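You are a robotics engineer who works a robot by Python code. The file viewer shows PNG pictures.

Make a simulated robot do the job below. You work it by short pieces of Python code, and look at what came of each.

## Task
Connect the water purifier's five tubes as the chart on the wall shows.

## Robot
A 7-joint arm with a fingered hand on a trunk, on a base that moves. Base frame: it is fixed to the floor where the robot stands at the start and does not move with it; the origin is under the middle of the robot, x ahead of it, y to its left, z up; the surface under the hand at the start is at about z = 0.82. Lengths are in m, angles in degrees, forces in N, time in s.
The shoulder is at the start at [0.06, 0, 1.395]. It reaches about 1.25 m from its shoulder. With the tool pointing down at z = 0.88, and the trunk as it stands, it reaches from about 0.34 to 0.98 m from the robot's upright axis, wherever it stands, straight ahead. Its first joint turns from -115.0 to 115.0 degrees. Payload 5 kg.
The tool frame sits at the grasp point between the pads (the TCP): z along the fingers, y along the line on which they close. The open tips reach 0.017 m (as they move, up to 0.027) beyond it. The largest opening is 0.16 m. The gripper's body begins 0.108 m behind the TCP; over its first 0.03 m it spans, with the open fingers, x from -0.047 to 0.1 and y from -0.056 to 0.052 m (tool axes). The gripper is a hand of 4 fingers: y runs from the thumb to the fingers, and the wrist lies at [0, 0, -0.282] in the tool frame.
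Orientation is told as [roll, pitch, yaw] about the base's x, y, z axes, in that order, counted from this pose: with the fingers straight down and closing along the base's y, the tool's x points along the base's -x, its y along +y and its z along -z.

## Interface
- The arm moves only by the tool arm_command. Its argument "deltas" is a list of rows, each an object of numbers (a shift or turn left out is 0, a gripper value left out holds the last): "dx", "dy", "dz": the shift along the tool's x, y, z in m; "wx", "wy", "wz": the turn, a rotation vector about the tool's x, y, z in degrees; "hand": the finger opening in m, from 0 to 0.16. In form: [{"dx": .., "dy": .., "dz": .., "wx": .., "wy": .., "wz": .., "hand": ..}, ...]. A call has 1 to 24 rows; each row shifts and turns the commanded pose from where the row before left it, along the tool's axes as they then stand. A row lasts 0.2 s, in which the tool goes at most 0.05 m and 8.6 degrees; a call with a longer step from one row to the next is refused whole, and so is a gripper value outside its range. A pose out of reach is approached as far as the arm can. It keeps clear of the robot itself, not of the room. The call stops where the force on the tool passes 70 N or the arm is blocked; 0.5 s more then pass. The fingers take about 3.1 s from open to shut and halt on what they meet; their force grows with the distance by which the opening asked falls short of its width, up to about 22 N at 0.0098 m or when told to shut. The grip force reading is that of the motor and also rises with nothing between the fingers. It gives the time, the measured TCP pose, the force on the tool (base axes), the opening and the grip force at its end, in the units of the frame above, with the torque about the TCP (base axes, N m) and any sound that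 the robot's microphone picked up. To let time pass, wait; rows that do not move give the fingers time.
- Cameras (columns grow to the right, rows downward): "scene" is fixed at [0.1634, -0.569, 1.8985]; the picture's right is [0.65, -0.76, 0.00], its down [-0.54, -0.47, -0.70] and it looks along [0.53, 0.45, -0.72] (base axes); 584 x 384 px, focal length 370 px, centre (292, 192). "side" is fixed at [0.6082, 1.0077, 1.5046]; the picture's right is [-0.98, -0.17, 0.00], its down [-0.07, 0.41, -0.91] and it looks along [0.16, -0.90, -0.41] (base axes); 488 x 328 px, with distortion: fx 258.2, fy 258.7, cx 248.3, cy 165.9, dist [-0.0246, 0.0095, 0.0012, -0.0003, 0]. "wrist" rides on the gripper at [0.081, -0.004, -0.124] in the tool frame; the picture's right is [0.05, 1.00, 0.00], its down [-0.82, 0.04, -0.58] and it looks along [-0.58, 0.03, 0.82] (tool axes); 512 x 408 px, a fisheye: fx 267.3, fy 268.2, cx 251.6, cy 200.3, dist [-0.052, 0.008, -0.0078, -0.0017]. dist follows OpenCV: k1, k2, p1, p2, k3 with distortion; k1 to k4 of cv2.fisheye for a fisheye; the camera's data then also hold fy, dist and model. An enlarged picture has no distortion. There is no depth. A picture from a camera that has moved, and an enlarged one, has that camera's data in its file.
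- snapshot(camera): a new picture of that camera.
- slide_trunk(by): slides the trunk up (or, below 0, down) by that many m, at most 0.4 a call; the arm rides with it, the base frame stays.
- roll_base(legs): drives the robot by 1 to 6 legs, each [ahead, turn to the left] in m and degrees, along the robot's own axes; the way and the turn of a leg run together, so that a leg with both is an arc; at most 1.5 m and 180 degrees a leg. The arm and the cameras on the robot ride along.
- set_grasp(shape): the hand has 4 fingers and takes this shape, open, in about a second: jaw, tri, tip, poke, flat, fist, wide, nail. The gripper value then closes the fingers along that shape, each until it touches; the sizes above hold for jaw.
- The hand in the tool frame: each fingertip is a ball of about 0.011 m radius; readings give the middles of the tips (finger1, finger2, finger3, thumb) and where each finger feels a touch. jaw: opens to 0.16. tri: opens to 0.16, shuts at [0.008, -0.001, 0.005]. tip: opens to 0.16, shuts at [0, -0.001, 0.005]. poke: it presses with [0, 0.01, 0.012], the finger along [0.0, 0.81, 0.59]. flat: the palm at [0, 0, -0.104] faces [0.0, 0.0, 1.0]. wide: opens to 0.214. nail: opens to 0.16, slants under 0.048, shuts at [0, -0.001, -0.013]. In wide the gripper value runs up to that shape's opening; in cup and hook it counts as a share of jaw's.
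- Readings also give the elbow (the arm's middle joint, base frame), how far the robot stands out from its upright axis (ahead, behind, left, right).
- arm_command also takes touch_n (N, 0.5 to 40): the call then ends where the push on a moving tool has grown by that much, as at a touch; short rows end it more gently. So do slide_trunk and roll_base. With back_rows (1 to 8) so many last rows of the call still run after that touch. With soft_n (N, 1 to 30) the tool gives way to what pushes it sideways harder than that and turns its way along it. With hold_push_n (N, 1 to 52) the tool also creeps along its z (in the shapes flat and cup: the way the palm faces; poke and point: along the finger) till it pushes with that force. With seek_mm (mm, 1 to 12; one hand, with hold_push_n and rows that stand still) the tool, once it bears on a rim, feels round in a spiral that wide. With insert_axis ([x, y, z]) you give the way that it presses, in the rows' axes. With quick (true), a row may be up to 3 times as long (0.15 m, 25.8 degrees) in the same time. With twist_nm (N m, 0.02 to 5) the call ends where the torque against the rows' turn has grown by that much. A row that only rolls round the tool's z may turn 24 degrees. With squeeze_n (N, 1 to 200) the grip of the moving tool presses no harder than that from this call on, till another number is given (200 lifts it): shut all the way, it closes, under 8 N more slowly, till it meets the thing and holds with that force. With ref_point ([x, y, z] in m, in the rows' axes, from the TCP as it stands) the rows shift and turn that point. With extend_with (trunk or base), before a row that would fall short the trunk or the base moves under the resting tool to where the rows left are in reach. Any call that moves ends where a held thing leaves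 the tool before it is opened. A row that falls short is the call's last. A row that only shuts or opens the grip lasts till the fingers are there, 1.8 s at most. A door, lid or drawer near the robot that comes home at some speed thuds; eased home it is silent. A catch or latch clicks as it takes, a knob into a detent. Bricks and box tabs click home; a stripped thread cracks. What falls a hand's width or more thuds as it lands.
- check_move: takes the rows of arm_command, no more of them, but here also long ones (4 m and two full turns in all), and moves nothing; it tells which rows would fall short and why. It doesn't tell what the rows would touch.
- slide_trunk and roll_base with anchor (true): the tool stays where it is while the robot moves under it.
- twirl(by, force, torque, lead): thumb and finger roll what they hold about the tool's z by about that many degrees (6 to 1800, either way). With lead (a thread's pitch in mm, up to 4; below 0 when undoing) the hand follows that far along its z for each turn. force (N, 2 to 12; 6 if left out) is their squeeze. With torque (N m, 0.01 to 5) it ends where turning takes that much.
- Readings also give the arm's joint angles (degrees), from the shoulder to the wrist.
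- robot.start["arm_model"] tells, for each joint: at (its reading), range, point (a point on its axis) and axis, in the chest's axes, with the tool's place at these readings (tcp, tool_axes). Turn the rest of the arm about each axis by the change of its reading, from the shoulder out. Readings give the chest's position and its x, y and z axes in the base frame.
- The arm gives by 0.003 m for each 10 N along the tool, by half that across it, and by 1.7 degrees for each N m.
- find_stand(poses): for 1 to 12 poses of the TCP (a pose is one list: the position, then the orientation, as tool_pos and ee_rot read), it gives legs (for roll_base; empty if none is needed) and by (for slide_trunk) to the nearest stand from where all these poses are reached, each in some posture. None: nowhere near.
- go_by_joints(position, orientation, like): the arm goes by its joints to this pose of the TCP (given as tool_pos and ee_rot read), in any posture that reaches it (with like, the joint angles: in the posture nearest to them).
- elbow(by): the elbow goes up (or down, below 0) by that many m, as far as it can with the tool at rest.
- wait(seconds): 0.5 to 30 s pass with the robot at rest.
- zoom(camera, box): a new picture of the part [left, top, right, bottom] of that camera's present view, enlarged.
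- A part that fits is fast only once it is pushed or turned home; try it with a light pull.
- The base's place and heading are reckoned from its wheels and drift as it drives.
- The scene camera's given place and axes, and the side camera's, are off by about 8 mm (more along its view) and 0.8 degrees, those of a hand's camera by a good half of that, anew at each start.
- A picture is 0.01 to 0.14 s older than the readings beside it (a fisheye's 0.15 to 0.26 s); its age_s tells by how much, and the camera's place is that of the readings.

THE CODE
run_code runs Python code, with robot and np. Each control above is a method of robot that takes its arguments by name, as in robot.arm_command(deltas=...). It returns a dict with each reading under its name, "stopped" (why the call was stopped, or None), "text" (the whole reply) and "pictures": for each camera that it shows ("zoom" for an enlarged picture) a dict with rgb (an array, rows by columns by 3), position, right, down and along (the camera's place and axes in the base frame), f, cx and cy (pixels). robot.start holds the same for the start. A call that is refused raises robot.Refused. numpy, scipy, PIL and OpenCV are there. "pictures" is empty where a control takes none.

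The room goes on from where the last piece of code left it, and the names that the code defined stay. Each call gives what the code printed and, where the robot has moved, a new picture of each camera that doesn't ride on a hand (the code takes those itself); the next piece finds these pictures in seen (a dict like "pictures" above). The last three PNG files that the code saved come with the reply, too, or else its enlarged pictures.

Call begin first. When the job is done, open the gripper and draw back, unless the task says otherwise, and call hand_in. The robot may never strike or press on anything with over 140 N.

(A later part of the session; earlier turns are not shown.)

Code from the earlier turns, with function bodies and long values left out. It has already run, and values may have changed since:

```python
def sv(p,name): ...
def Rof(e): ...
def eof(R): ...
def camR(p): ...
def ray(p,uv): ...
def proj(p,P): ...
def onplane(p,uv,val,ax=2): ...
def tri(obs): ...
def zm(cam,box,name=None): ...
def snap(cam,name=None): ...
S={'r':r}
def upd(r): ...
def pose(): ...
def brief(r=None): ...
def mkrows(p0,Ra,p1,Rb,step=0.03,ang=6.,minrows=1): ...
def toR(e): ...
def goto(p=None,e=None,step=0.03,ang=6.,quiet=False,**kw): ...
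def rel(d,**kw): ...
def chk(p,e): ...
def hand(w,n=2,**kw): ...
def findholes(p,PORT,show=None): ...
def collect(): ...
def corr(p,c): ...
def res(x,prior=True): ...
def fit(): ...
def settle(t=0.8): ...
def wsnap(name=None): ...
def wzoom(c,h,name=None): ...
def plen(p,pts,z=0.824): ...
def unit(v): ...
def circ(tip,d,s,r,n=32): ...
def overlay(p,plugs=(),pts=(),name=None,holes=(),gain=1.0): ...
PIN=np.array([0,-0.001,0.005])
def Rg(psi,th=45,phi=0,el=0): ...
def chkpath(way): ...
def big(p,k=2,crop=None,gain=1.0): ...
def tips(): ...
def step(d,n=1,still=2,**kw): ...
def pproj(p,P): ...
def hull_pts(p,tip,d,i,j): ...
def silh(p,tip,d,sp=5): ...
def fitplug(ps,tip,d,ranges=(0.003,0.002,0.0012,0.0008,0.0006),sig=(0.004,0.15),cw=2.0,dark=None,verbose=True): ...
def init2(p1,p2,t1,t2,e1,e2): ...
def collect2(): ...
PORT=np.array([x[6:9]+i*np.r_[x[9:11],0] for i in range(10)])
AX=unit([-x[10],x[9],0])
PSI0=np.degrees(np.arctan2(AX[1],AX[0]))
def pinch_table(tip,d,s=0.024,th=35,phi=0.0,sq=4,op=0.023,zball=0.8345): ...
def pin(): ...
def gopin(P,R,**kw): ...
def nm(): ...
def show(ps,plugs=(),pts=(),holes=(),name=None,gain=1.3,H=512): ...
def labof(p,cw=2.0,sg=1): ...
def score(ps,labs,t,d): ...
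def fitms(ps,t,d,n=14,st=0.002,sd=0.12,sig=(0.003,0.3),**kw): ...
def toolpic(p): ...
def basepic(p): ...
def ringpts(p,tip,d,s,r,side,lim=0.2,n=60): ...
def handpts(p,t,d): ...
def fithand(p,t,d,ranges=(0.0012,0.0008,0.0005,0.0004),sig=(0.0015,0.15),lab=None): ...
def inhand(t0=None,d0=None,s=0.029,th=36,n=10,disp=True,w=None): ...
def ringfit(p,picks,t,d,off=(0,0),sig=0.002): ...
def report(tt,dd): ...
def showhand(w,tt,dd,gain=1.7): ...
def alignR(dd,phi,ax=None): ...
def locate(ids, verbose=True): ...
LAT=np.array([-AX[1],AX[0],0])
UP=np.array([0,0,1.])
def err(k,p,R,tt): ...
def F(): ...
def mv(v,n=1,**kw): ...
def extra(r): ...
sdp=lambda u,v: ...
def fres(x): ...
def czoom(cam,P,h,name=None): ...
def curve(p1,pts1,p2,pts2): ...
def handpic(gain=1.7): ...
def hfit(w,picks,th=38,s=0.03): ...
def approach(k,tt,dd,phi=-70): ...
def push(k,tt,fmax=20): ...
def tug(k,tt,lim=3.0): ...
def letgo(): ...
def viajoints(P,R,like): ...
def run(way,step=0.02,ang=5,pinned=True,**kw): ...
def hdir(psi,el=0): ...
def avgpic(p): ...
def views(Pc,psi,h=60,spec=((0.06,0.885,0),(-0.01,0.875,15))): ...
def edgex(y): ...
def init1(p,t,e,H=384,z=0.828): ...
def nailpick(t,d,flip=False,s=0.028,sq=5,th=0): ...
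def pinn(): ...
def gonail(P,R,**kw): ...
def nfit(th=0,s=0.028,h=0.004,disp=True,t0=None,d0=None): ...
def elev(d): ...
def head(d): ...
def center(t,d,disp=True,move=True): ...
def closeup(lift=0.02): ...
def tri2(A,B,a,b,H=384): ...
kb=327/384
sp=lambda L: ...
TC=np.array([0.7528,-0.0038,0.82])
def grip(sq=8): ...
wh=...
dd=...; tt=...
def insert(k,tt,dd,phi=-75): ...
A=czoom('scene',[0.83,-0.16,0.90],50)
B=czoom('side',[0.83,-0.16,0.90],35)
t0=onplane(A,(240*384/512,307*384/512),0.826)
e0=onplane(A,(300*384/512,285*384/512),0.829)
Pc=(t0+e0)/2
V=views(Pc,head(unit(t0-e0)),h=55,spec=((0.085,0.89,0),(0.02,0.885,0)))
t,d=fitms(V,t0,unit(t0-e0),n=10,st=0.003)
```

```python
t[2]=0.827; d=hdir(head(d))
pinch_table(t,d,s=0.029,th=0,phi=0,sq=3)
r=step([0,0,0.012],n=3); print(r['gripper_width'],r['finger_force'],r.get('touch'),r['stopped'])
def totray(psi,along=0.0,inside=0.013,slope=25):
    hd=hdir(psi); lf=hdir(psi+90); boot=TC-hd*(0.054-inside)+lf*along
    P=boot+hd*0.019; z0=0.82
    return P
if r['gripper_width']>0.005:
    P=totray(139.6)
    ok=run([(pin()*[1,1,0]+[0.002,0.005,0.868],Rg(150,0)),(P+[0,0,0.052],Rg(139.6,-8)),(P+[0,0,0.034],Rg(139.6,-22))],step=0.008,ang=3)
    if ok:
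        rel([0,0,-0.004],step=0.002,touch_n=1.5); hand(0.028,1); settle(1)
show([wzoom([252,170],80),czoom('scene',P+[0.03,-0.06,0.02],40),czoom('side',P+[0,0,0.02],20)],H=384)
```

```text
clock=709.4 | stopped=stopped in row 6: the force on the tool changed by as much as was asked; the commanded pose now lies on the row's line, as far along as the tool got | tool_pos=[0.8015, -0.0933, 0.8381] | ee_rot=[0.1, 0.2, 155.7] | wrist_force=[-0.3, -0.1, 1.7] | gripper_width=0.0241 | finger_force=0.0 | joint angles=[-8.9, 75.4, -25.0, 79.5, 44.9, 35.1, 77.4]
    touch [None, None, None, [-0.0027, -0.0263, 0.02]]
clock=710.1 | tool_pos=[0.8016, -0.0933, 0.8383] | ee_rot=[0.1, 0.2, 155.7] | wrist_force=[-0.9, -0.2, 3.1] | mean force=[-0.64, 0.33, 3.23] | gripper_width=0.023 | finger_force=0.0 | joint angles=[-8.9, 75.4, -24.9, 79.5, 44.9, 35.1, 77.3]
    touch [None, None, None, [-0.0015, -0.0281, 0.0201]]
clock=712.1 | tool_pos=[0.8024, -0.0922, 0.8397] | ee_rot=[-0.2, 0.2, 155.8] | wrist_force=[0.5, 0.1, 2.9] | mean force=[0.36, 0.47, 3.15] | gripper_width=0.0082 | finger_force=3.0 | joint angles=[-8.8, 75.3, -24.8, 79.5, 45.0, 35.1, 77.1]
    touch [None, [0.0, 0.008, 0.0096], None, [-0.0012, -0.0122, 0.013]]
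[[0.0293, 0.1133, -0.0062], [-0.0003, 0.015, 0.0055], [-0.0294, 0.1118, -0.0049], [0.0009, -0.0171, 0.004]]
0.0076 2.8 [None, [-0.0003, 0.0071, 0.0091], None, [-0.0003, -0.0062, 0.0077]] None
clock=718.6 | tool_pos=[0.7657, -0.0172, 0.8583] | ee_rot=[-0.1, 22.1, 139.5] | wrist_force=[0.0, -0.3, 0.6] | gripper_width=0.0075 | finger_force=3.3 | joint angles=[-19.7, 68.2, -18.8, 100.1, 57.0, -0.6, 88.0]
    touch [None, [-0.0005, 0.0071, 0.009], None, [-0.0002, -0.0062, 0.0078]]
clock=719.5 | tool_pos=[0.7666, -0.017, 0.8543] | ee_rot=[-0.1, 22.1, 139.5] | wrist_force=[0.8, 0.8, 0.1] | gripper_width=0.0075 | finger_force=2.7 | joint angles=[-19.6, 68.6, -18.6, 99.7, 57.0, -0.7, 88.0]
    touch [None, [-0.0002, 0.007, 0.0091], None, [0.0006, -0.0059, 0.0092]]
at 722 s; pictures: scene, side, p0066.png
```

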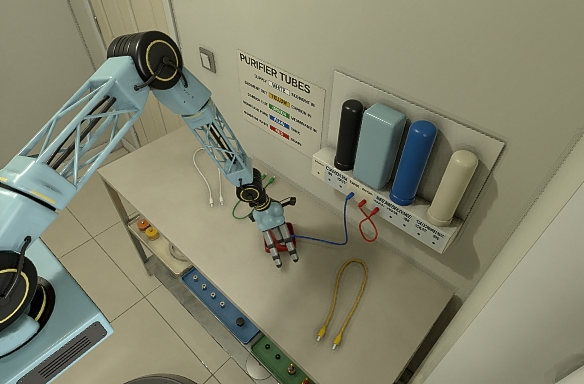

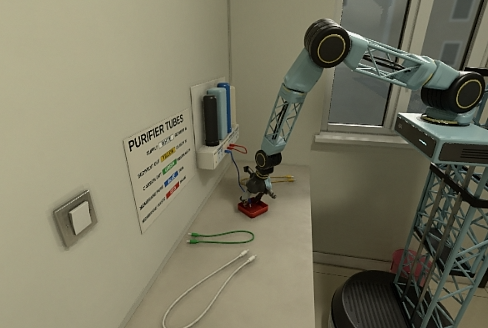

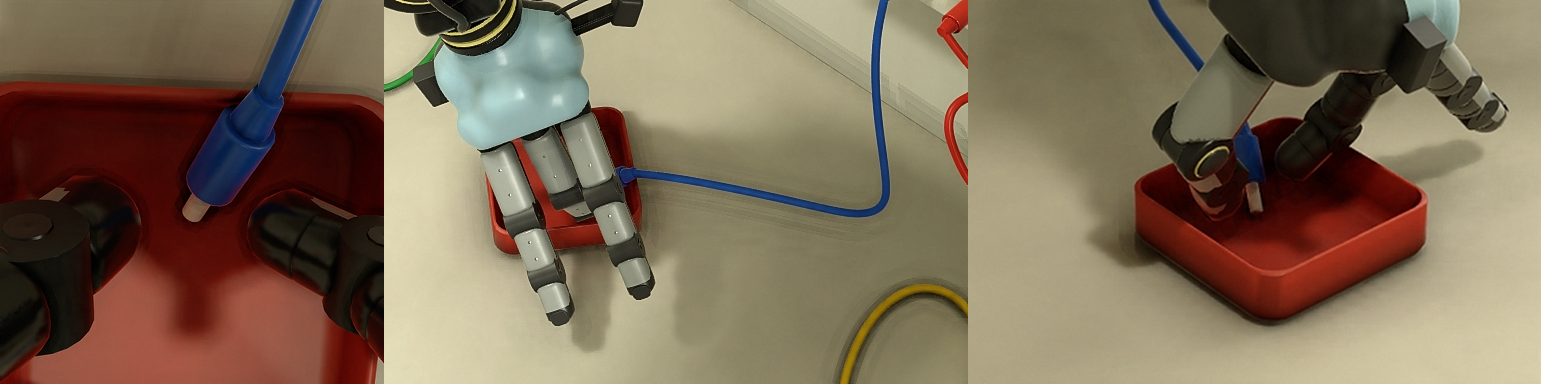

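```python
wq=avgpic(wzoom([252,170],80)); Bq=czoom('side',P+[0,0,0.02],20); Aq=czoom('scene',P+[0.03,-0.06,0.02],40)
t0,_=tri([(wq,(192*4/3,216*4/3)),(Bq,((1257-968)*kb,211*kb))]); e0,__=tri([(wq,(269*4/3,95*4/3)),(Aq,(636-384,174))]); print(t0,_,e0,__,np.linalg.norm(t0-e0))
w=avgpic(wzoom([262,160],50)); B=czoom('side',t0+[0,0,0.015],9)
t,d=fitms([w,B],t0,unit(t0-e0),n=10); G=t-d*0.030
rim=[TC+hdir(-40.4)*0.054+hdir(49.6)*s+[0,0,0.027] for s in (-0.03,0,0.03)]
show([w,B],[(t,d)],rim,H=384)
lf=hdir(head(d)+90)
for nm_,q in (('finger',G+lf*0.022),('thumb',G-lf*0.024)): print(nm_,q,'inside by',0.054-(q-TC)@hdir(-40.4))
```

```text
[ 0.7685 -0.0195  0.8277] [0.0001, 0.0001] [ 0.7834 -0.053   0.8562] [0.0006, 0.0006] 0.046385814295223385
scores [np.float64(0.89), np.float64(0.89), np.float64(0.89), np.float64(0.89), np.float64(0.89)] tip [ 0.769  -0.0195  0.8276] d [-0.3026  0.6708 -0.6771] heading 114.3 elev -42.6
finger [ 0.758  -0.0487  0.8479] inside by 0.020921208747430822
thumb [ 0.8    -0.0298  0.8479] inside by 0.0012477703701770301
at 722 s; pictures: p0067.png
```

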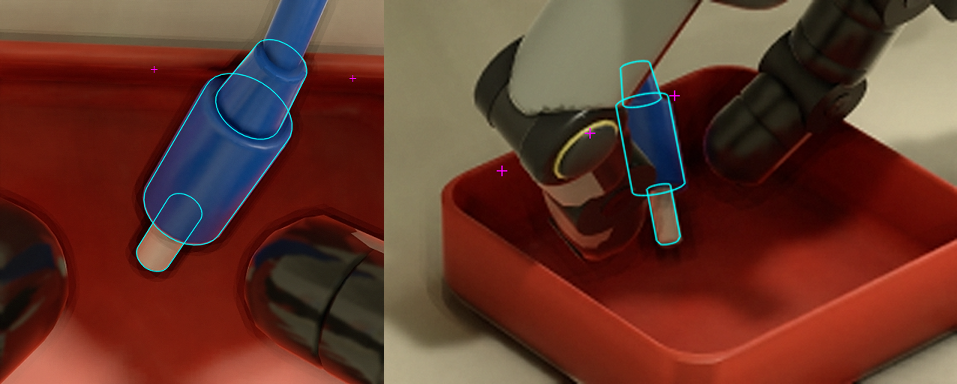

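```python
G=t-d*0.0235; R=Rg(137,0,0); print(G,0.054-(G-TC)@hdir(-40.4))
hand(0.026,1)
run([(pin()+[0,0,0.02],Rg(139,-10)),(G+[0,0,0.024],R)],step=0.008,ang=3)
gopin(G,R,step=0.003,touch_n=2); w1=wzoom([252,180],60)
hand(0.0,2,squeeze_n=3); print(S['r']['gripper_width'],S['r'].get('touch'))
r=gopin(G+hdir(128)*0.032+[0,0,0.002],Rg(128,0,0),step=0.005,ang=2,touch_n=2); settle(1.5)
hand(0.028,1); settle(1)
show([w1,wzoom([252,180],60),czoom('side',P+[0,0,0.02],14)],H=384)
```

```text
[ 0.7761 -0.0353  0.8435] 0.015835833348887447
clock=725.5 | tool_pos=[0.777, -0.0351, 0.8719] | ee_rot=[-0.2, 0.1, 137.4] | wrist_force=[-0.1, -1.3, 0.0] | gripper_width=0.0242 | finger_force=0.0 | joint angles=[-16.7, 71.3, -28.7, 87.2, 51.8, 35.2, 93.5]
clock=727.6 | tool_pos=[0.7751, -0.0364, 0.8484] | ee_rot=[0.4, 0.2, 136.9] | wrist_force=[0.6, -0.2, 1.2] | gripper_width=0.0244 | finger_force=0.1 | joint angles=[-16.6, 73.5, -28.3, 85.8, 52.0, 34.7, 94.4]
    touch [None, [0.0001, 0.0455, 0.0001], None, None]
0.0113 [None, [0.0012, 0.0085, 0.0062], None, [-0.0002, -0.0069, 0.0068]]
clock=731.1 | tool_pos=[0.7551, -0.0109, 0.8512] | ee_rot=[-0.2, -0.2, 128.1] | wrist_force=[0.1, 0.0, 0.4] | gripper_width=0.0113 | finger_force=2.9 | joint angles=[-18.9, 72.1, -27.9, 89.8, 55.6, 33.0, 100.9]
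    touch [None, [0.0017, 0.0087, 0.0057], None, [-0.0011, -0.0073, 0.0072]]
at 735 s; pictures: scene, side, p0068.png
```

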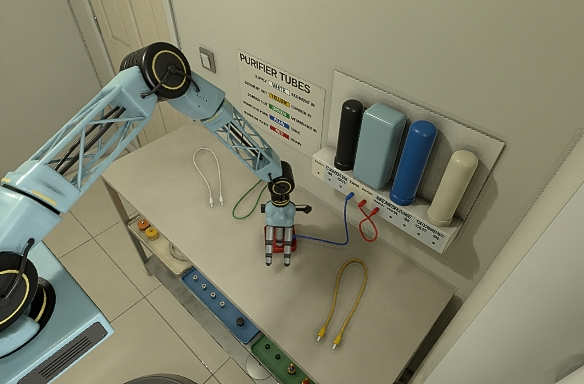

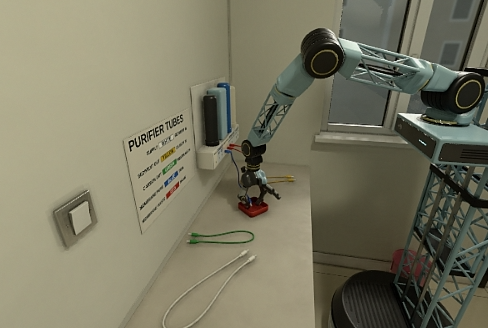

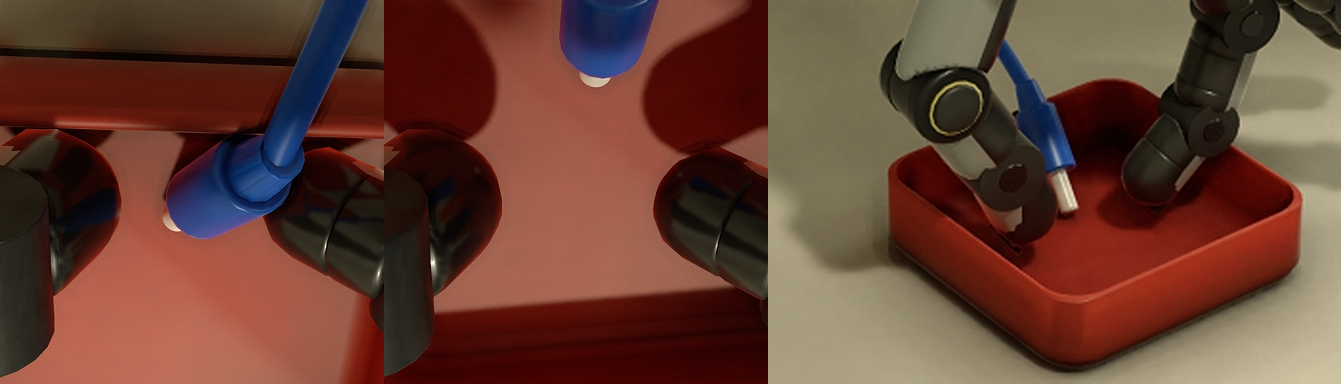

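```python
run([(pin()+[0,0,0.025],Rg(128,-10))],step=0.008,ang=3); settle(1)
w=avgpic(wzoom([0.772,-0.03,0.845],55)); B=czoom('side',[0.772,-0.03,0.845],10)
t,d=fitms([w,B],[0.765,-0.018,0.8276],hdir(122,-42),n=12,st=0.004,sd=0.15); G=t-d*0.030
show([w,B],[(t,d)],rim,H=384)
lf=hdir(head(d)+90)
for nm_,q in (('finger',G+lf*0.022),('thumb',G-lf*0.024)): print(nm_,q,'inside by',0.054-(q-TC)@hdir(-40.4))
```

```text
clock=736.5 | tool_pos=[0.7557, -0.0099, 0.877] | ee_rot=[0.3, 9.7, 127.9] | wrist_force=[0.2, -0.1, 0.9] | gripper_width=0.0264 | finger_force=0.0 | joint angles=[-25.2, 69.6, -30.7, 95.9, 56.6, 23.6, 103.0]
scores [np.float64(0.86), np.float64(0.86), np.float64(0.85), np.float64(0.66), np.float64(0.65)] tip [ 0.7653 -0.0268  0.8277] d [-0.4293  0.57   -0.7006] heading 127.0 elev -44.5
finger [ 0.7606 -0.0571  0.8487] inside by 0.01348905657957137
thumb [ 0.7974 -0.0294  0.8487] inside by 0.0034445101721033017
at 738 s; pictures: scene, side, p0069.png
```

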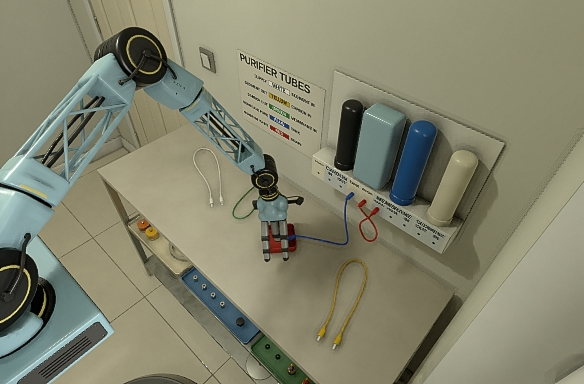

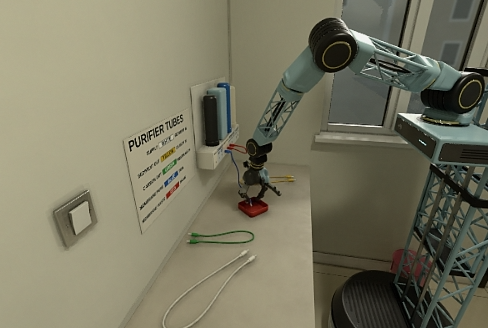

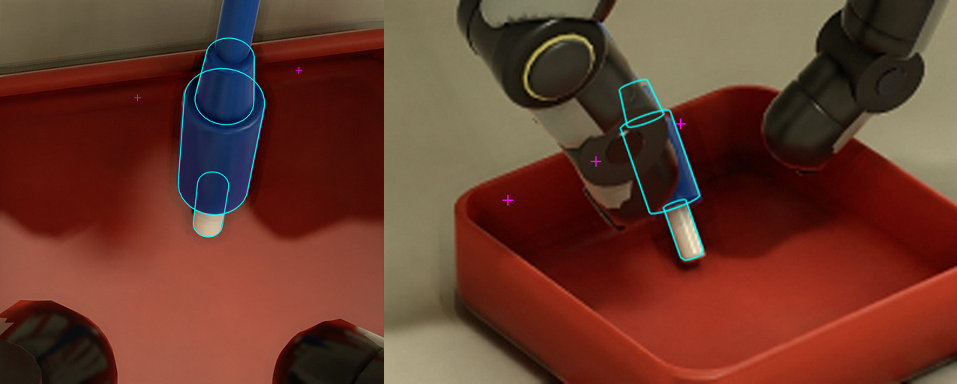

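```python
curve(w,[(30*4/3,67*4/3),(140*4/3,56*4/3),(300*4/3,41*4/3)],B,[((u-384)*kb,v*kb) for u,v in [(475,188),(530,166),(700,97),(720,90)]])
Bt=czoom('side',TC+[0,0,0.02],16); wt=avgpic(wzoom([252,170],150)); show([wt,Bt],H=512,gain=1.6)
```

```text
(40.0, 89.33333333333333) (array([ 0.8118, -0.0302,  0.8478]), [0.0001, 0.0001])
(186.66666666666666, 74.66666666666667) (array([ 0.7978, -0.0446,  0.8484]), [0.0, 0.0])
(400.0, 54.666666666666664) (array([ 0.7779, -0.065 ,  0.8491]), [0.0001, 0.0001])
at 738 s; pictures: p0070.png
```

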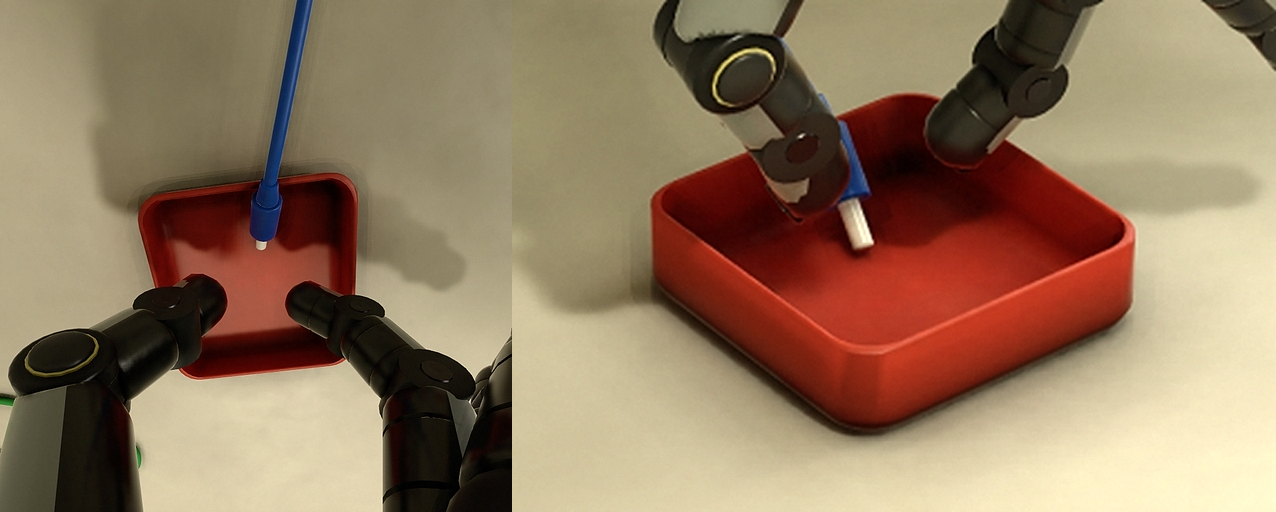

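```python
G=t-d*0.0295; R=Rg(133,41,0,elev(d)); hand(0.024,1)
run([(G+[0,0,0.022],R)],step=0.008,ang=3)
gopin(G,R,step=0.003,ang=2,touch_n=2.5)
tt,dd=center(t,d); brief()
k=6
way=[(G+[0,0,0.05],Rg(-220,41,0,-44)),([0.72,-0.12,0.94],Rg(-170,41,0,-44)),([0.70,-0.22,0.97],Rg(-100,41,0,-35)),([0.71,-0.29,1.02],Rg(-45,41,-35,-10)),([0.745,-0.32,1.045],Rg(PSI0,41,-78))]
chkpath([(np.array(p)-R_@PIN,R_) for p,R_ in way+[(PORT[k]-AX*0.02,Rg(PSI0,41,-78))]]);
```

```text
clock=739.9 | tool_pos=[0.7768, -0.0435, 0.8748] | ee_rot=[0.0, 3.7, 133.1] | wrist_force=[1.6, -0.1, 0.8] | gripper_width=0.023 | finger_force=0.0 | joint angles=[-17.9, 70.6, -29.2, 89.6, 53.0, 31.1, 96.7]
clock=742.0 | tool_pos=[0.7763, -0.045, 0.8542] | ee_rot=[-0.1, 3.8, 133.1] | wrist_force=[-0.9, 0.4, 0.6] | gripper_width=0.023 | finger_force=0.0 | joint angles=[-17.2, 72.4, -28.2, 88.5, 53.6, 30.0, 96.4]
scores [np.float64(0.96), np.float64(0.96), np.float64(0.96), np.float64(0.96), np.float64(0.96)] tip [-0.0163 -0.005   0.0226] d [-0.7464 -0.0839  0.6601] heading -173.6 elev 41.3
tip [-0.0187 -0.0049  0.0266] theta 41.5 yaw -4.8 s 0.0285 off [ 0.0026 -0.0015  0.0028]
clock=743.7 | tool_pos=[0.7787, -0.0443, 0.8524] | ee_rot=[0.0, 3.8, 133.1] | wrist_force=[-0.3, 0.0, 0.1] | mean force=[-0.49, 0.3, 0.38] | gripper_width=0.0228 | finger_force=0.1 | joint angles=[-17.1, 72.9, -28.3, 87.8, 53.5, 30.2, 96.7]
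14 every row is in reach
fingertips at the last pose, as now bent (base frame): [[0.869, -0.296, 0.92], [0.903, -0.313, 1.019], [0.914, -0.256, 0.926], [0.902, -0.321, 1.065]]
at 744 s; pictures: scene, side, p0071.png
```

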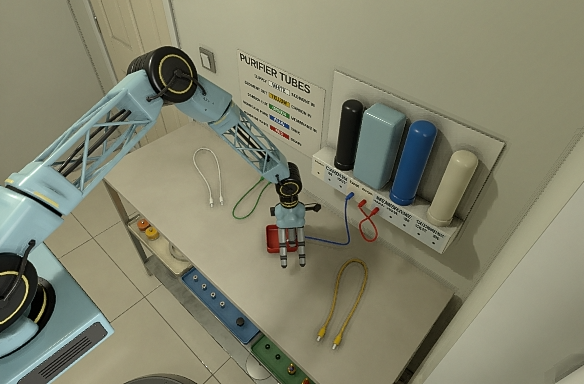

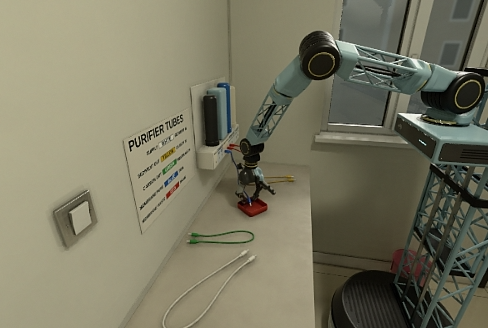

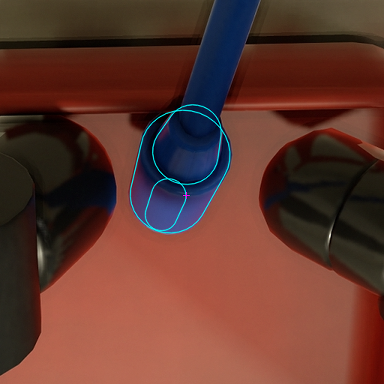

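```python
p0,Rn=pose(); tt,dd=center(p0+Rn@tt,Rn@dd)
if grip(8):
    ok=run(way,step=0.025,ang=7,touch_n=None) if False else run(way,step=0.025,ang=7)
    settle(0.5); print(np.round(F(),1)); wh=handpic(); show([czoom('scene',[0.80,-0.25,0.97],50),czoom('side',[0.80,-0.25,0.97],40)],H=384)
```

```text
scores [np.float64(0.95), np.float64(0.95), np.float64(0.95), np.float64(0.95), np.float64(0.95)] tip [-0.0162 -0.0032  0.0196] d [-0.7425 -0.0922  0.6635] heading -172.9 elev 41.6
tip [-0.0187 -0.003   0.0237] theta 41.8 yaw -5.3 s 0.0265 off [0.0009 0.0004 0.0011]
grip 747.0 0.0089 8.2 [None, [0.0007, 0.008, 0.0051], None, [-0.0001, -0.0078, 0.0056]]
clock=759.1 | tool_pos=[0.7409, -0.3167, 1.044] | ee_rot=[-80.9, -8.0, 38.6] | wrist_force=[0.3, 0.7, -0.9] | gripper_width=0.0088 | finger_force=8.0 | joint angles=[-28.8, 82.9, -43.7, 114.2, -129.9, 48.7, 44.0]
    touch [None, [0.0008, 0.0086, 0.0058], None, [-0.0001, -0.0069, 0.006]]
[ 0.4  0.  -0. ]
at 761 s; pictures: scene, side, p0072.png, p0073.png, p0074.png
```

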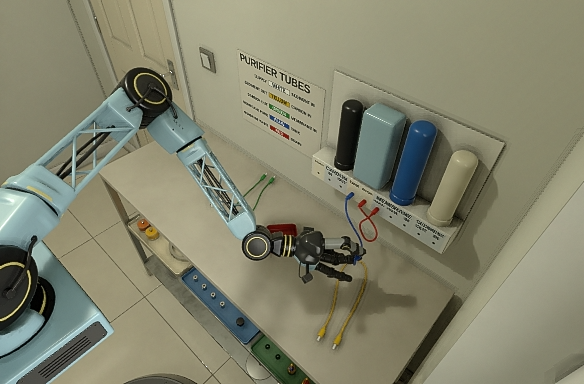

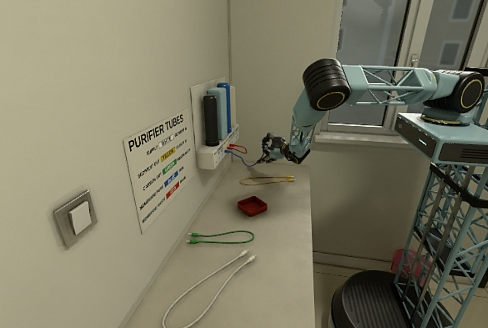

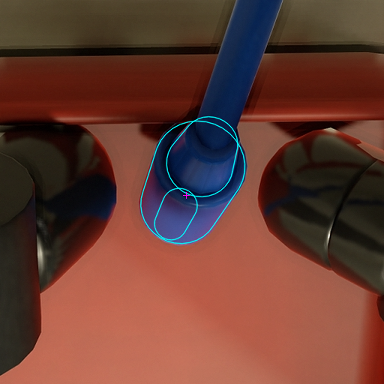

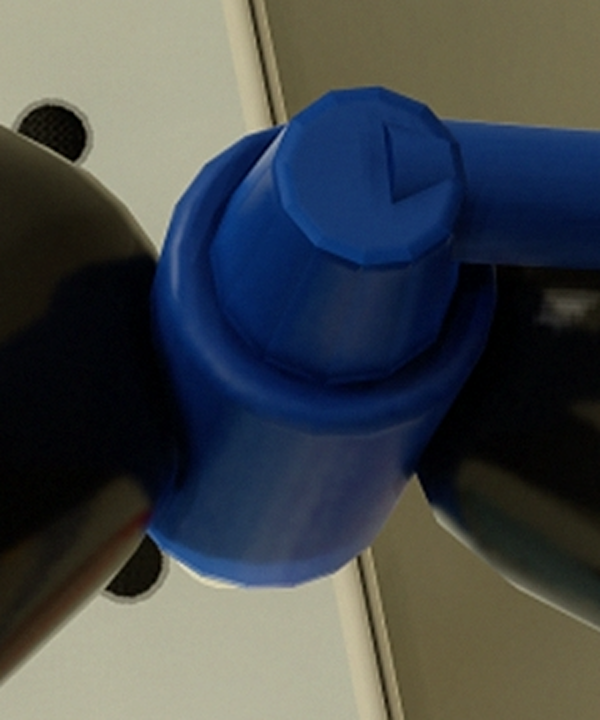

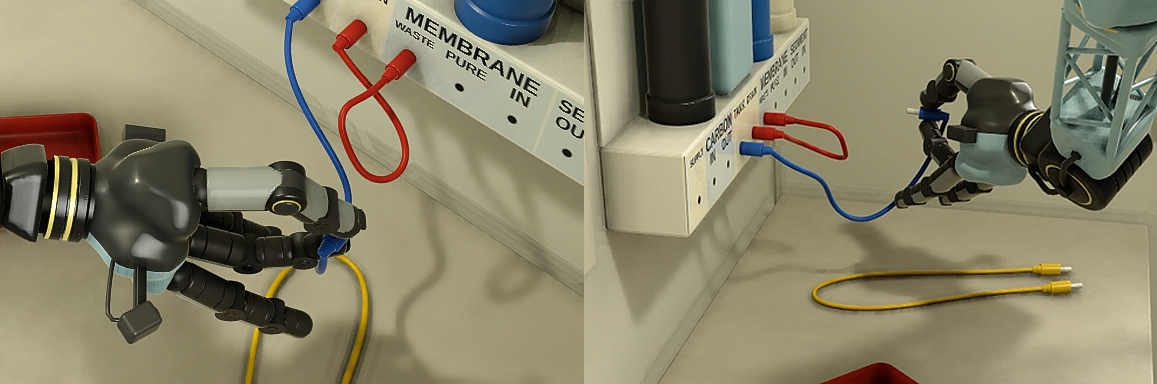

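```python
tt,dd=hfit(wh,{'front':[(150,530),(185,565),(235,584),(285,588),(325,575),(358,552)],
'rear':[(155,280),(172,210),(205,165),(245,136),(280,126),(496,275),(488,335),(180,350),(235,410),(320,435),(400,422),(455,385)],
'boot':[(274,170),(285,215),(315,250),(360,268),(410,262),(450,235),(466,185),(455,130),(420,100),(370,87),(325,95),(290,125)]},th=38,s=0.025)
R=alignR(dd,-80)
for x_ in (0.11,0.075,0.05,0.035):
    r=goto(PORT[k]-AX*x_-R@tt,R,step=0.012,ang=3,quiet=True); step([0,0,0],still=2); print(x_,np.round(F(),1),S['r']['gripper_width'],S['r'].get('touch'))
    if r['stopped'] or np.linalg.norm(F())>6: break
wh=handpic(); show([czoom('scene',[0.85,-0.27,1.0],35),czoom('side',[0.85,-0.27,1.0],28)],H=384)
```

```text
rms px 2.0624585128299056
tip [-0.0186 -0.0026  0.0198] theta 37.9 yaw -5.3 s 0.0238 off [0.0001 0.0005 0.0002]
0.11 [ 0.1  0.1 -0. ] 0.0088 [None, [-0.0003, 0.0074, 0.0058], None, [-0.0002, -0.0075, 0.0051]]
0.075 [-0.   0.2 -0.1] 0.0088 [None, [-0.0002, 0.0079, 0.0066], None, [0.0, -0.0072, 0.0063]]
0.05 [-0.5  0.1 -0.4] 0.0088 [None, [-0.0004, 0.0078, 0.0061], None, [0.0007, -0.0069, 0.0063]]
0.035 [-0.4 -0.3 -1.2] 0.0088 [None, [-0.0007, 0.0073, 0.0068], None, [0.0003, -0.0073, 0.0052]]
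at 771 s; pictures: scene, side, p0075.png, p0076.png, p0077.png
```

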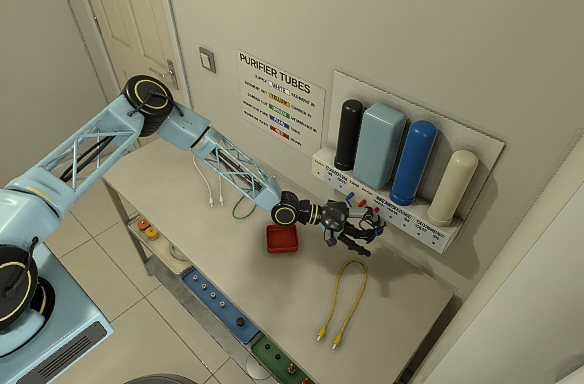

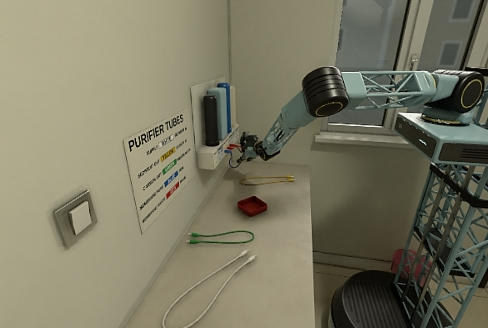

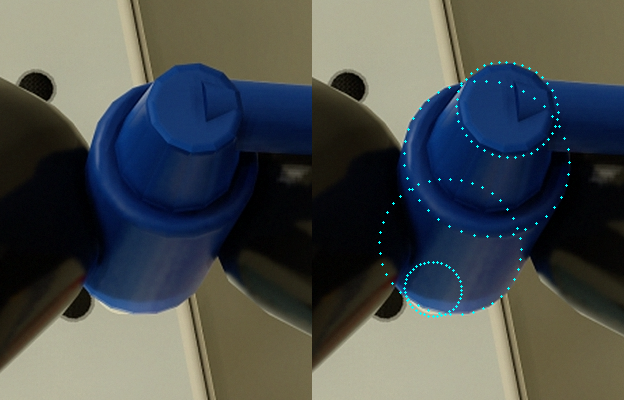

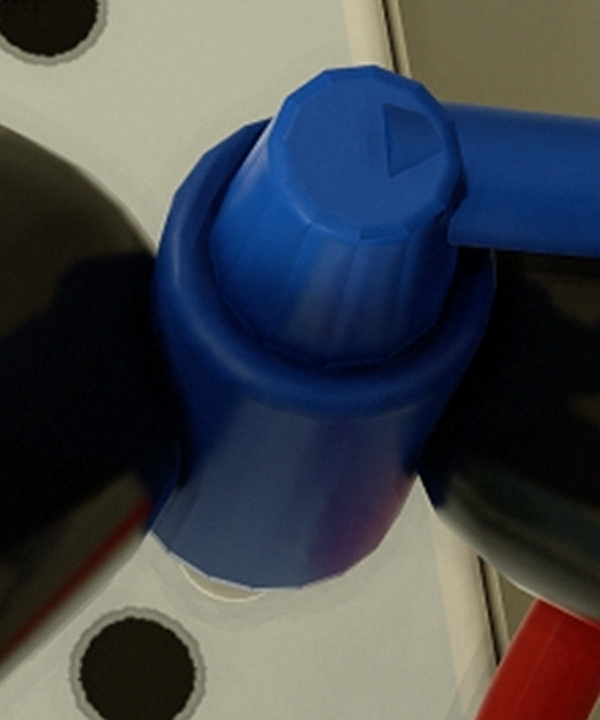

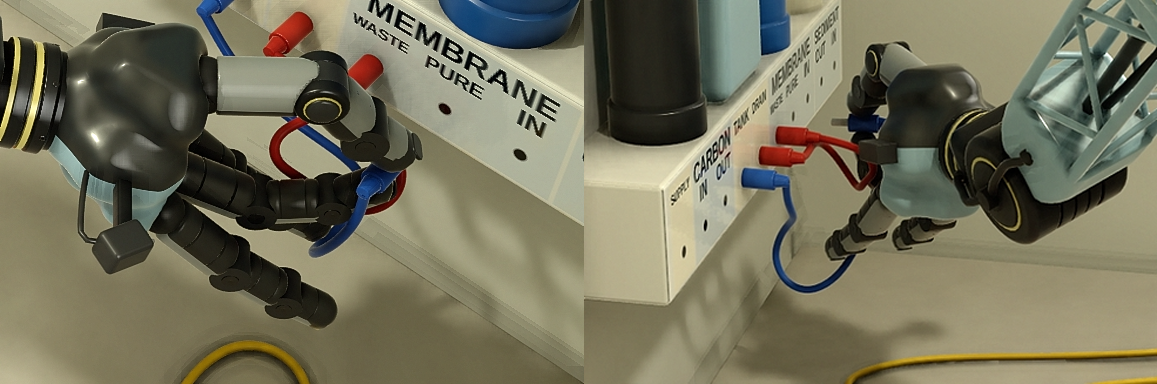

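```python
tt,dd=hfit(wh,{'tip':[(185,570),(205,594),(235,601),(262,594)],'front':[(153,532),(185,564),(235,586),(290,589),(335,577),(375,550),(405,500)],
'rear':[(157,260),(175,192),(208,152),(245,127),(268,119),(496,260),(488,318),(180,335),(235,392),(320,416),(400,403),(455,368)],
'boot':[(268,148),(280,192),(312,227),(355,244),(408,239),(448,212),(465,163),(452,108),(418,78),(370,66),(322,73),(286,102)]},th=35,s=0.024)
def push(k,tt,fmax=20,dmax=0.03):
    cmd=S['depth']; snapd=False; f0=F()
    for i in range(40):
        f=F()[0]-f0[0]; ds=0.002 if f>-7 else 0.001
        r=mv([ds,0,0],n=1,still=2); cmd+=ds; f=F()-f0; dep=err(k,*pose(),tt)[0]; ex=extra(r); snapd|=any('snap' in l for l in ex)
        print('cmd %.1f depth %.1f'%(cmd*1000,dep*1000),np.round(f,1),ex if ex else '')
        if r['stopped'] or cmd>dmax: break
        if cmd<0.0075 and f[0]<-6: print('blocked early'); break
        if f[0]<-fmax or (snapd and f[0]<-13.5): break
        if np.hypot(f[1],f[2])>3: mv([0,np.clip(f[1]*0.00015,-.0006,.0006),np.clip(f[2]*0.00015,-.0006,.0006)],still=2)
    S['depth']=cmd; return snapd
if approach(k,tt,dd,-80):
    hand(0.0,1,squeeze_n=14); print(push(k,tt,fmax=7,dmax=0.011)); print(S['r'].get('touch'))
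show([wzoom([250,190],42),czoom('scene',PORT[k]-AX*0.02,15)],H=384)
```

```text
rms px 1.5765128563849657
tip [-0.0189 -0.0019  0.0191] theta 36.0 yaw -4.2 s 0.0236 off [0.0001 0.0008 0.0003]
holes [6, 7, 8, 9] corr mm [ 0.3  0.3 -1.4] deg [-0.01  0.03  0.03] res [ 0.1 -0.2  0.1  0.3 -0.   0.  -0.  -0.1]
tip err mm [-21.6   0.4  -1.9] axis err [ 0.7 -0.1]
holes [7, 8, 9] corr mm [-0.4  0.6 -0.9] deg [ 0.    0.02 -0.12] res [ 0.1  0.2  0.2  0.  -0.2 -0.4]
tip err mm [-4.1 -1.2 -0.1] [-1.8  0.8 -2.4]
cmd -2.1 depth -1.9 [-0.1  0.1  0.5] 
cmd -0.1 depth -0.3 [-0.2  0.2 -0. ] 
cmd 1.9 depth 1.6 [-1.2 -0.1  0.1] 
cmd 3.9 depth 3.3 [-3.3  0.3  0.3] 
cmd 5.9 depth 3.8 [-5.6  0.4 -0.2] 
cmd 7.9 depth 5.6 [-6.2  0.9 -1.1] 
cmd 9.9 depth 7.1 [-7.8  0.9  0. ] 
False
[None, [0.0003, 0.0082, 0.0059], None, [-0.0001, -0.0056, 0.0047]]
at 784 s; pictures: scene, side, p0078.png, p0079.png, p0080.png
```

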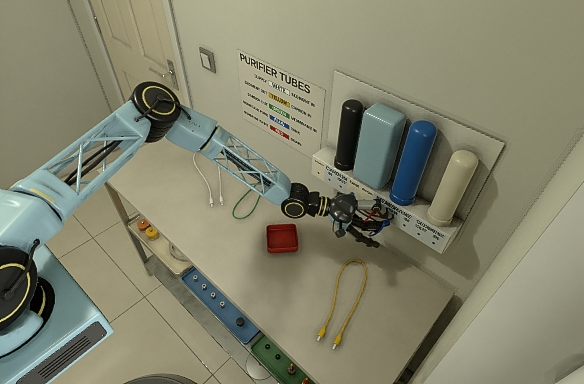

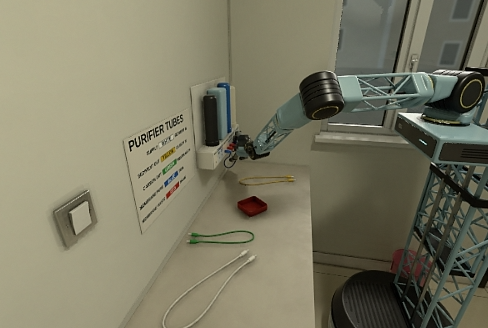

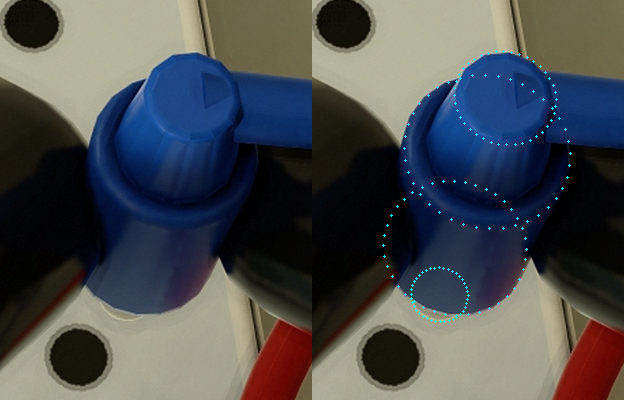

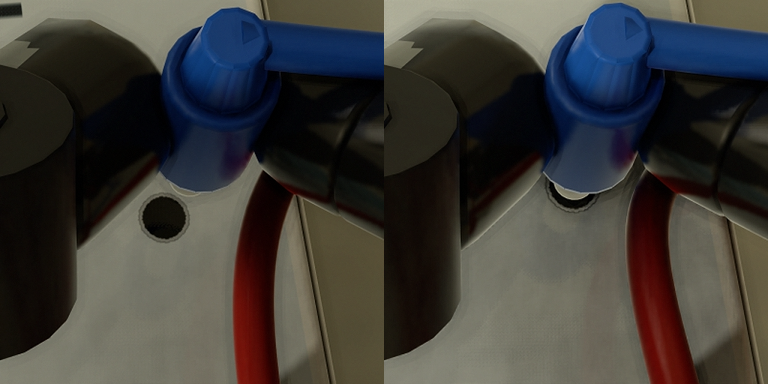

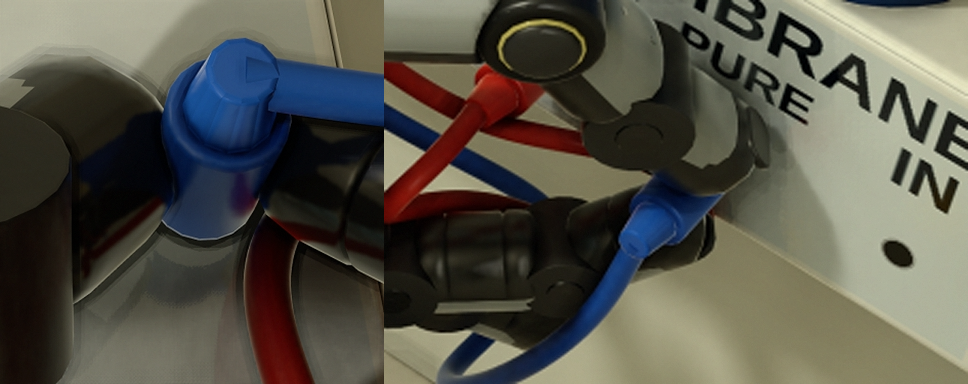

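```python
mv([-0.0015,0,0],still=2); print(np.round(F(),1))
hand(0.022,1); hand(0.036,1); w1=wzoom([254,190],55); step([0,0,0],still=2); print(np.round(F(),1),S['r'].get('touch'))
mv([-0.0085,0,0],n=4,still=3); print(np.round(F(),1)); hand(0.022,1)
p,Rt=locate(range(2,10)); print('pinch rel port',np.round(err(k,p,Rt,PIN)*1000,1))
w2=wzoom([254,190],55); show([w1,w2,czoom('scene',PORT[k]-AX*0.02,15)],H=384)
```

```text
[-5.3  0.5 -2.6]
[-0.6  0.1 -0.4] None
[-0.4 -0.1 -0.3]
holes [7, 8, 9] corr mm [ 0.4  0.9 -0.2] deg [0.12 0.   0.01] res [-0.1  0.2 -0.1 -0.1  0.4  0. ]
pinch rel port [-23.7   1.1   0.4]
at 792 s; pictures: scene, side, p0081.png
```

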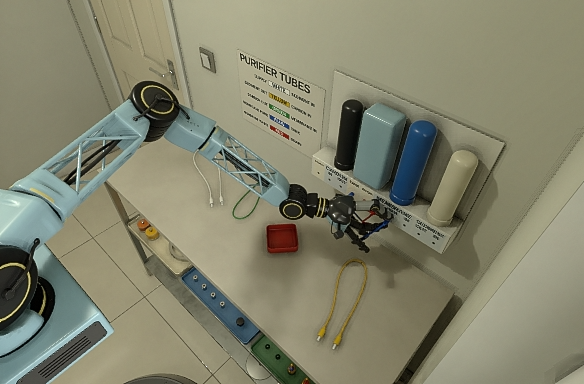

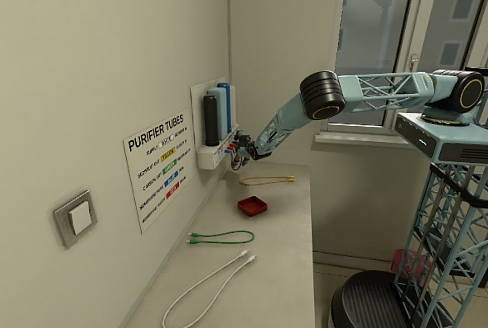

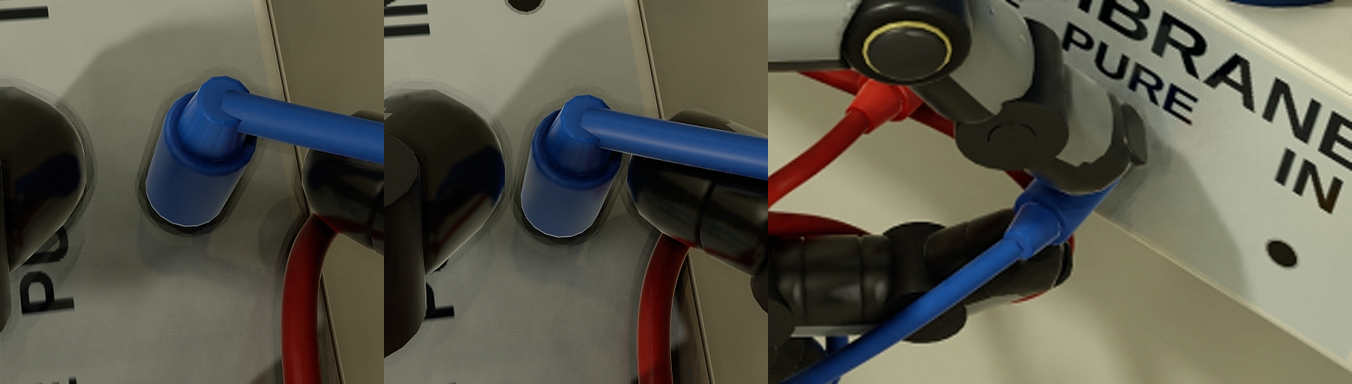

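```python
mv([0,-0.001,-0.001],still=2)
hand(0.0,2,squeeze_n=4); hand(0.0,1,squeeze_n=22); step([0,0,0],still=2); print(np.round(F(),1),S['r'].get('touch'),S['r']['gripper_width'])
Rn=pose()[1]; dd=Rn.T@AX; tt=PIN+dd*0.031; S['depth']=0.0076
ok=push(k,tt); print(ok,S['r'].get('touch'))
if ok: tug(k,tt)
show([wzoom([250,190],50),czoom('scene',PORT[k]-AX*0.02,15)],H=384)
```

```text
[ 0.2 -0.3  0.4] [None, [-0.0008, 0.0089, 0.0051], None, [0.0, -0.0058, 0.0046]] 0.0093
cmd 9.6 depth 8.6 [-3.7  0.3  0.8] 
cmd 11.6 depth 9.2 [-6.6  0.7  1.9] 
cmd 13.6 depth 9.4 [-12.2   0.2   3.2] 
cmd 14.6 depth 10.1 [-11.8   0.2   1.3] 
cmd 15.6 depth 9.7 [-13.1   1.    1.3] 
cmd 16.6 depth 10.1 [-14.8   1.3   1.1] 
cmd 17.6 depth 10.5 [-15.9   0.7   0.6] 
cmd 18.6 depth 11.9 [-17.7   1.6   0.9] 
cmd 19.6 depth 13.7 [-14.7   1.5   0.6] 
cmd 20.6 depth 14.7 [-14.3   1.3  -0.1] ['heard: snap']
True [None, [-0.0005, 0.0089, 0.005], None, [-0.0011, -0.0062, 0.0052]]
tug: depth before 14.7, under pull 15.6 [ 5.  -0.   0.3] []
relaxed [2.4 0.5 0.7]
at 810 s; pictures: scene, side, p0082.png
```

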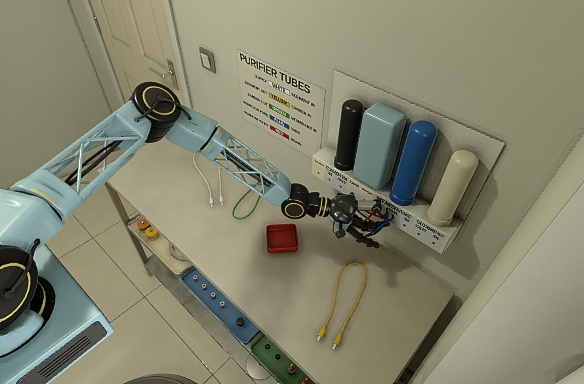

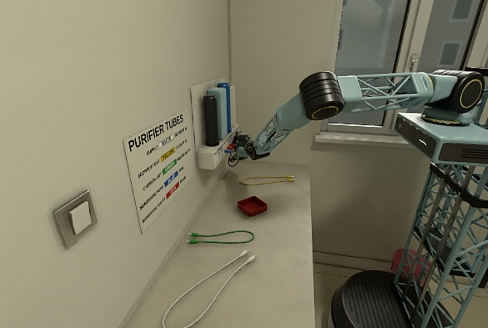

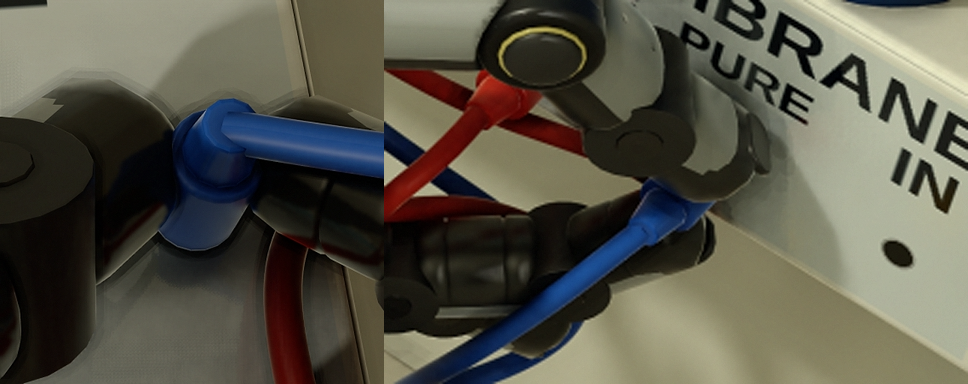

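```python
def ease(moves,lim=3.0):
    ims=[]
    for v in moves:
        v=np.array(v,float); n=int(np.ceil(np.linalg.norm(v)/0.005)); r=step(v,n=n,still=2,touch_n=lim+1); print(np.round(pin(),3),np.round(F(),1),r['stopped'])
        ims.append(czoom('scene',[0.83,pin()[1]+0.03,1.0],42))
        if r['stopped'] or np.linalg.norm(F())>lim: break
    show(ims[-3:],H=372)
hand(0.03,2); Rn=pose()[1]
ease([-Rn[:,2]*0.035,-AX*0.035+LAT*0.015,-AX*0.04+LAT*0.02+UP*0.03])
```

```text
[ 0.885 -0.288  1.052] [-0.2 -0.7  0.1] None
[ 0.85  -0.271  1.054] [-0.4 -0.5 -0.2] None
[ 0.812 -0.249  1.083] [-0.1  0.1  0.2] None
at 819 s; pictures: scene, side, p0083.png
```

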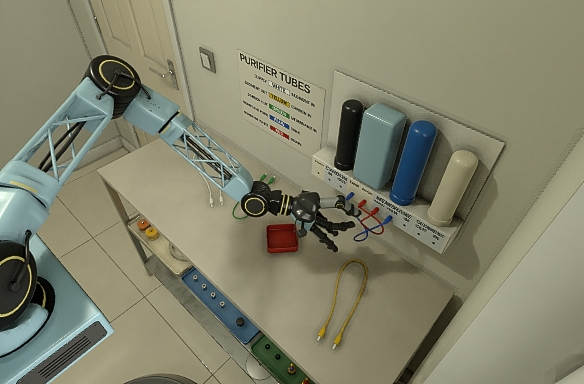

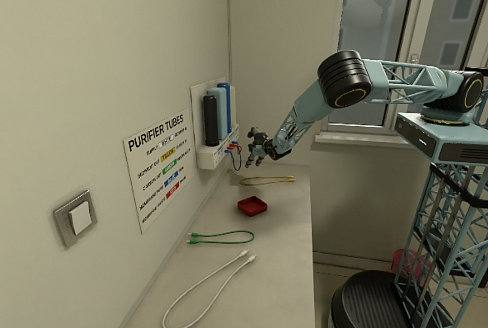

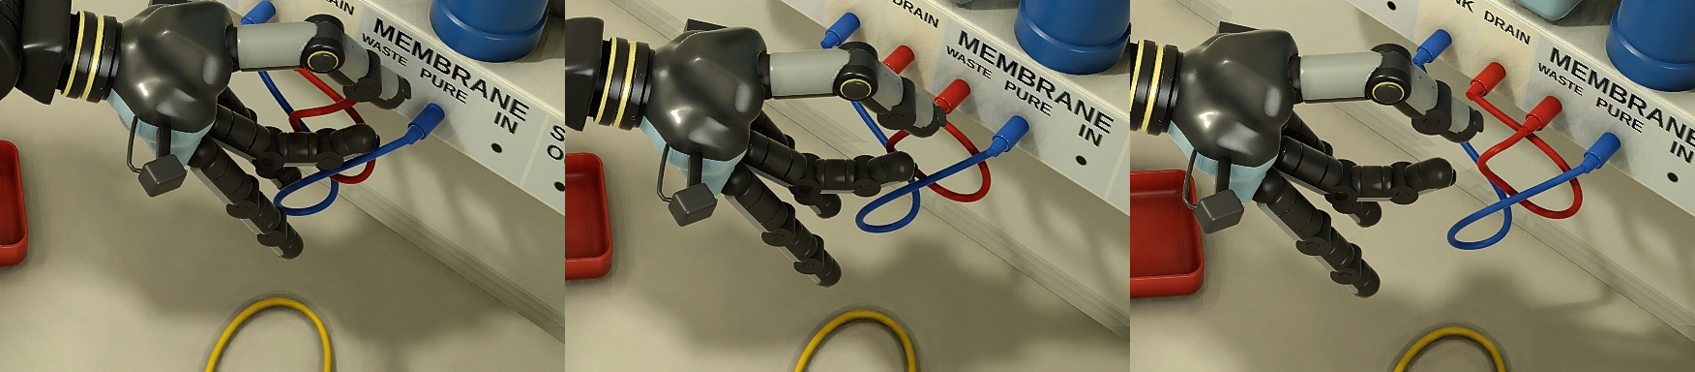

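```python
run([([0.70,-0.12,1.14],Rg(-10,35,-60)),([0.68,0.08,1.15],Rg(0,20,0))],step=0.03,ang=6); settle(0.5); print(S['r']['elbow'])
show([czoom('side',PORT[4]-AX*0.02,11),czoom('scene',(PORT[4]+PORT[5])/2-AX*0.02,20)],[(PORT[i]+AX*0.015,AX) for i in (3,4,5,6)],H=500)
hand(0.07,1)
run([([0.80,0.24,1.0],Rg(10,15,0))],step=0.03); settle(1)
w=avgpic(wsnap()); show([w,czoom('scene',[0.84,0.25,0.83],40)],H=408)
```

```text
clock=823.6 | tool_pos=[0.6787, 0.0789, 1.1536] | ee_rot=[-0.2, -20.1, -0.4] | wrist_force=[-1.3, 0.5, -1.1] | gripper_width=0.0293 | finger_force=0.0 | joint angles=[-3.6, 28.9, 6.1, 123.9, -38.4, 9.7, -44.3]
[0.3372, 0.0206, 1.8067]
clock=827.6 | tool_pos=[0.7968, 0.243, 1.0061] | ee_rot=[-0.4, -15.4, 10.2] | wrist_force=[0.1, 0.7, -0.7] | gripper_width=0.0699 | finger_force=0.0 | joint angles=[-10.4, 54.6, 12.2, 95.2, -38.1, 19.4, -49.0]
at 829 s; pictures: scene, side, p0084.png, p0085.png
```

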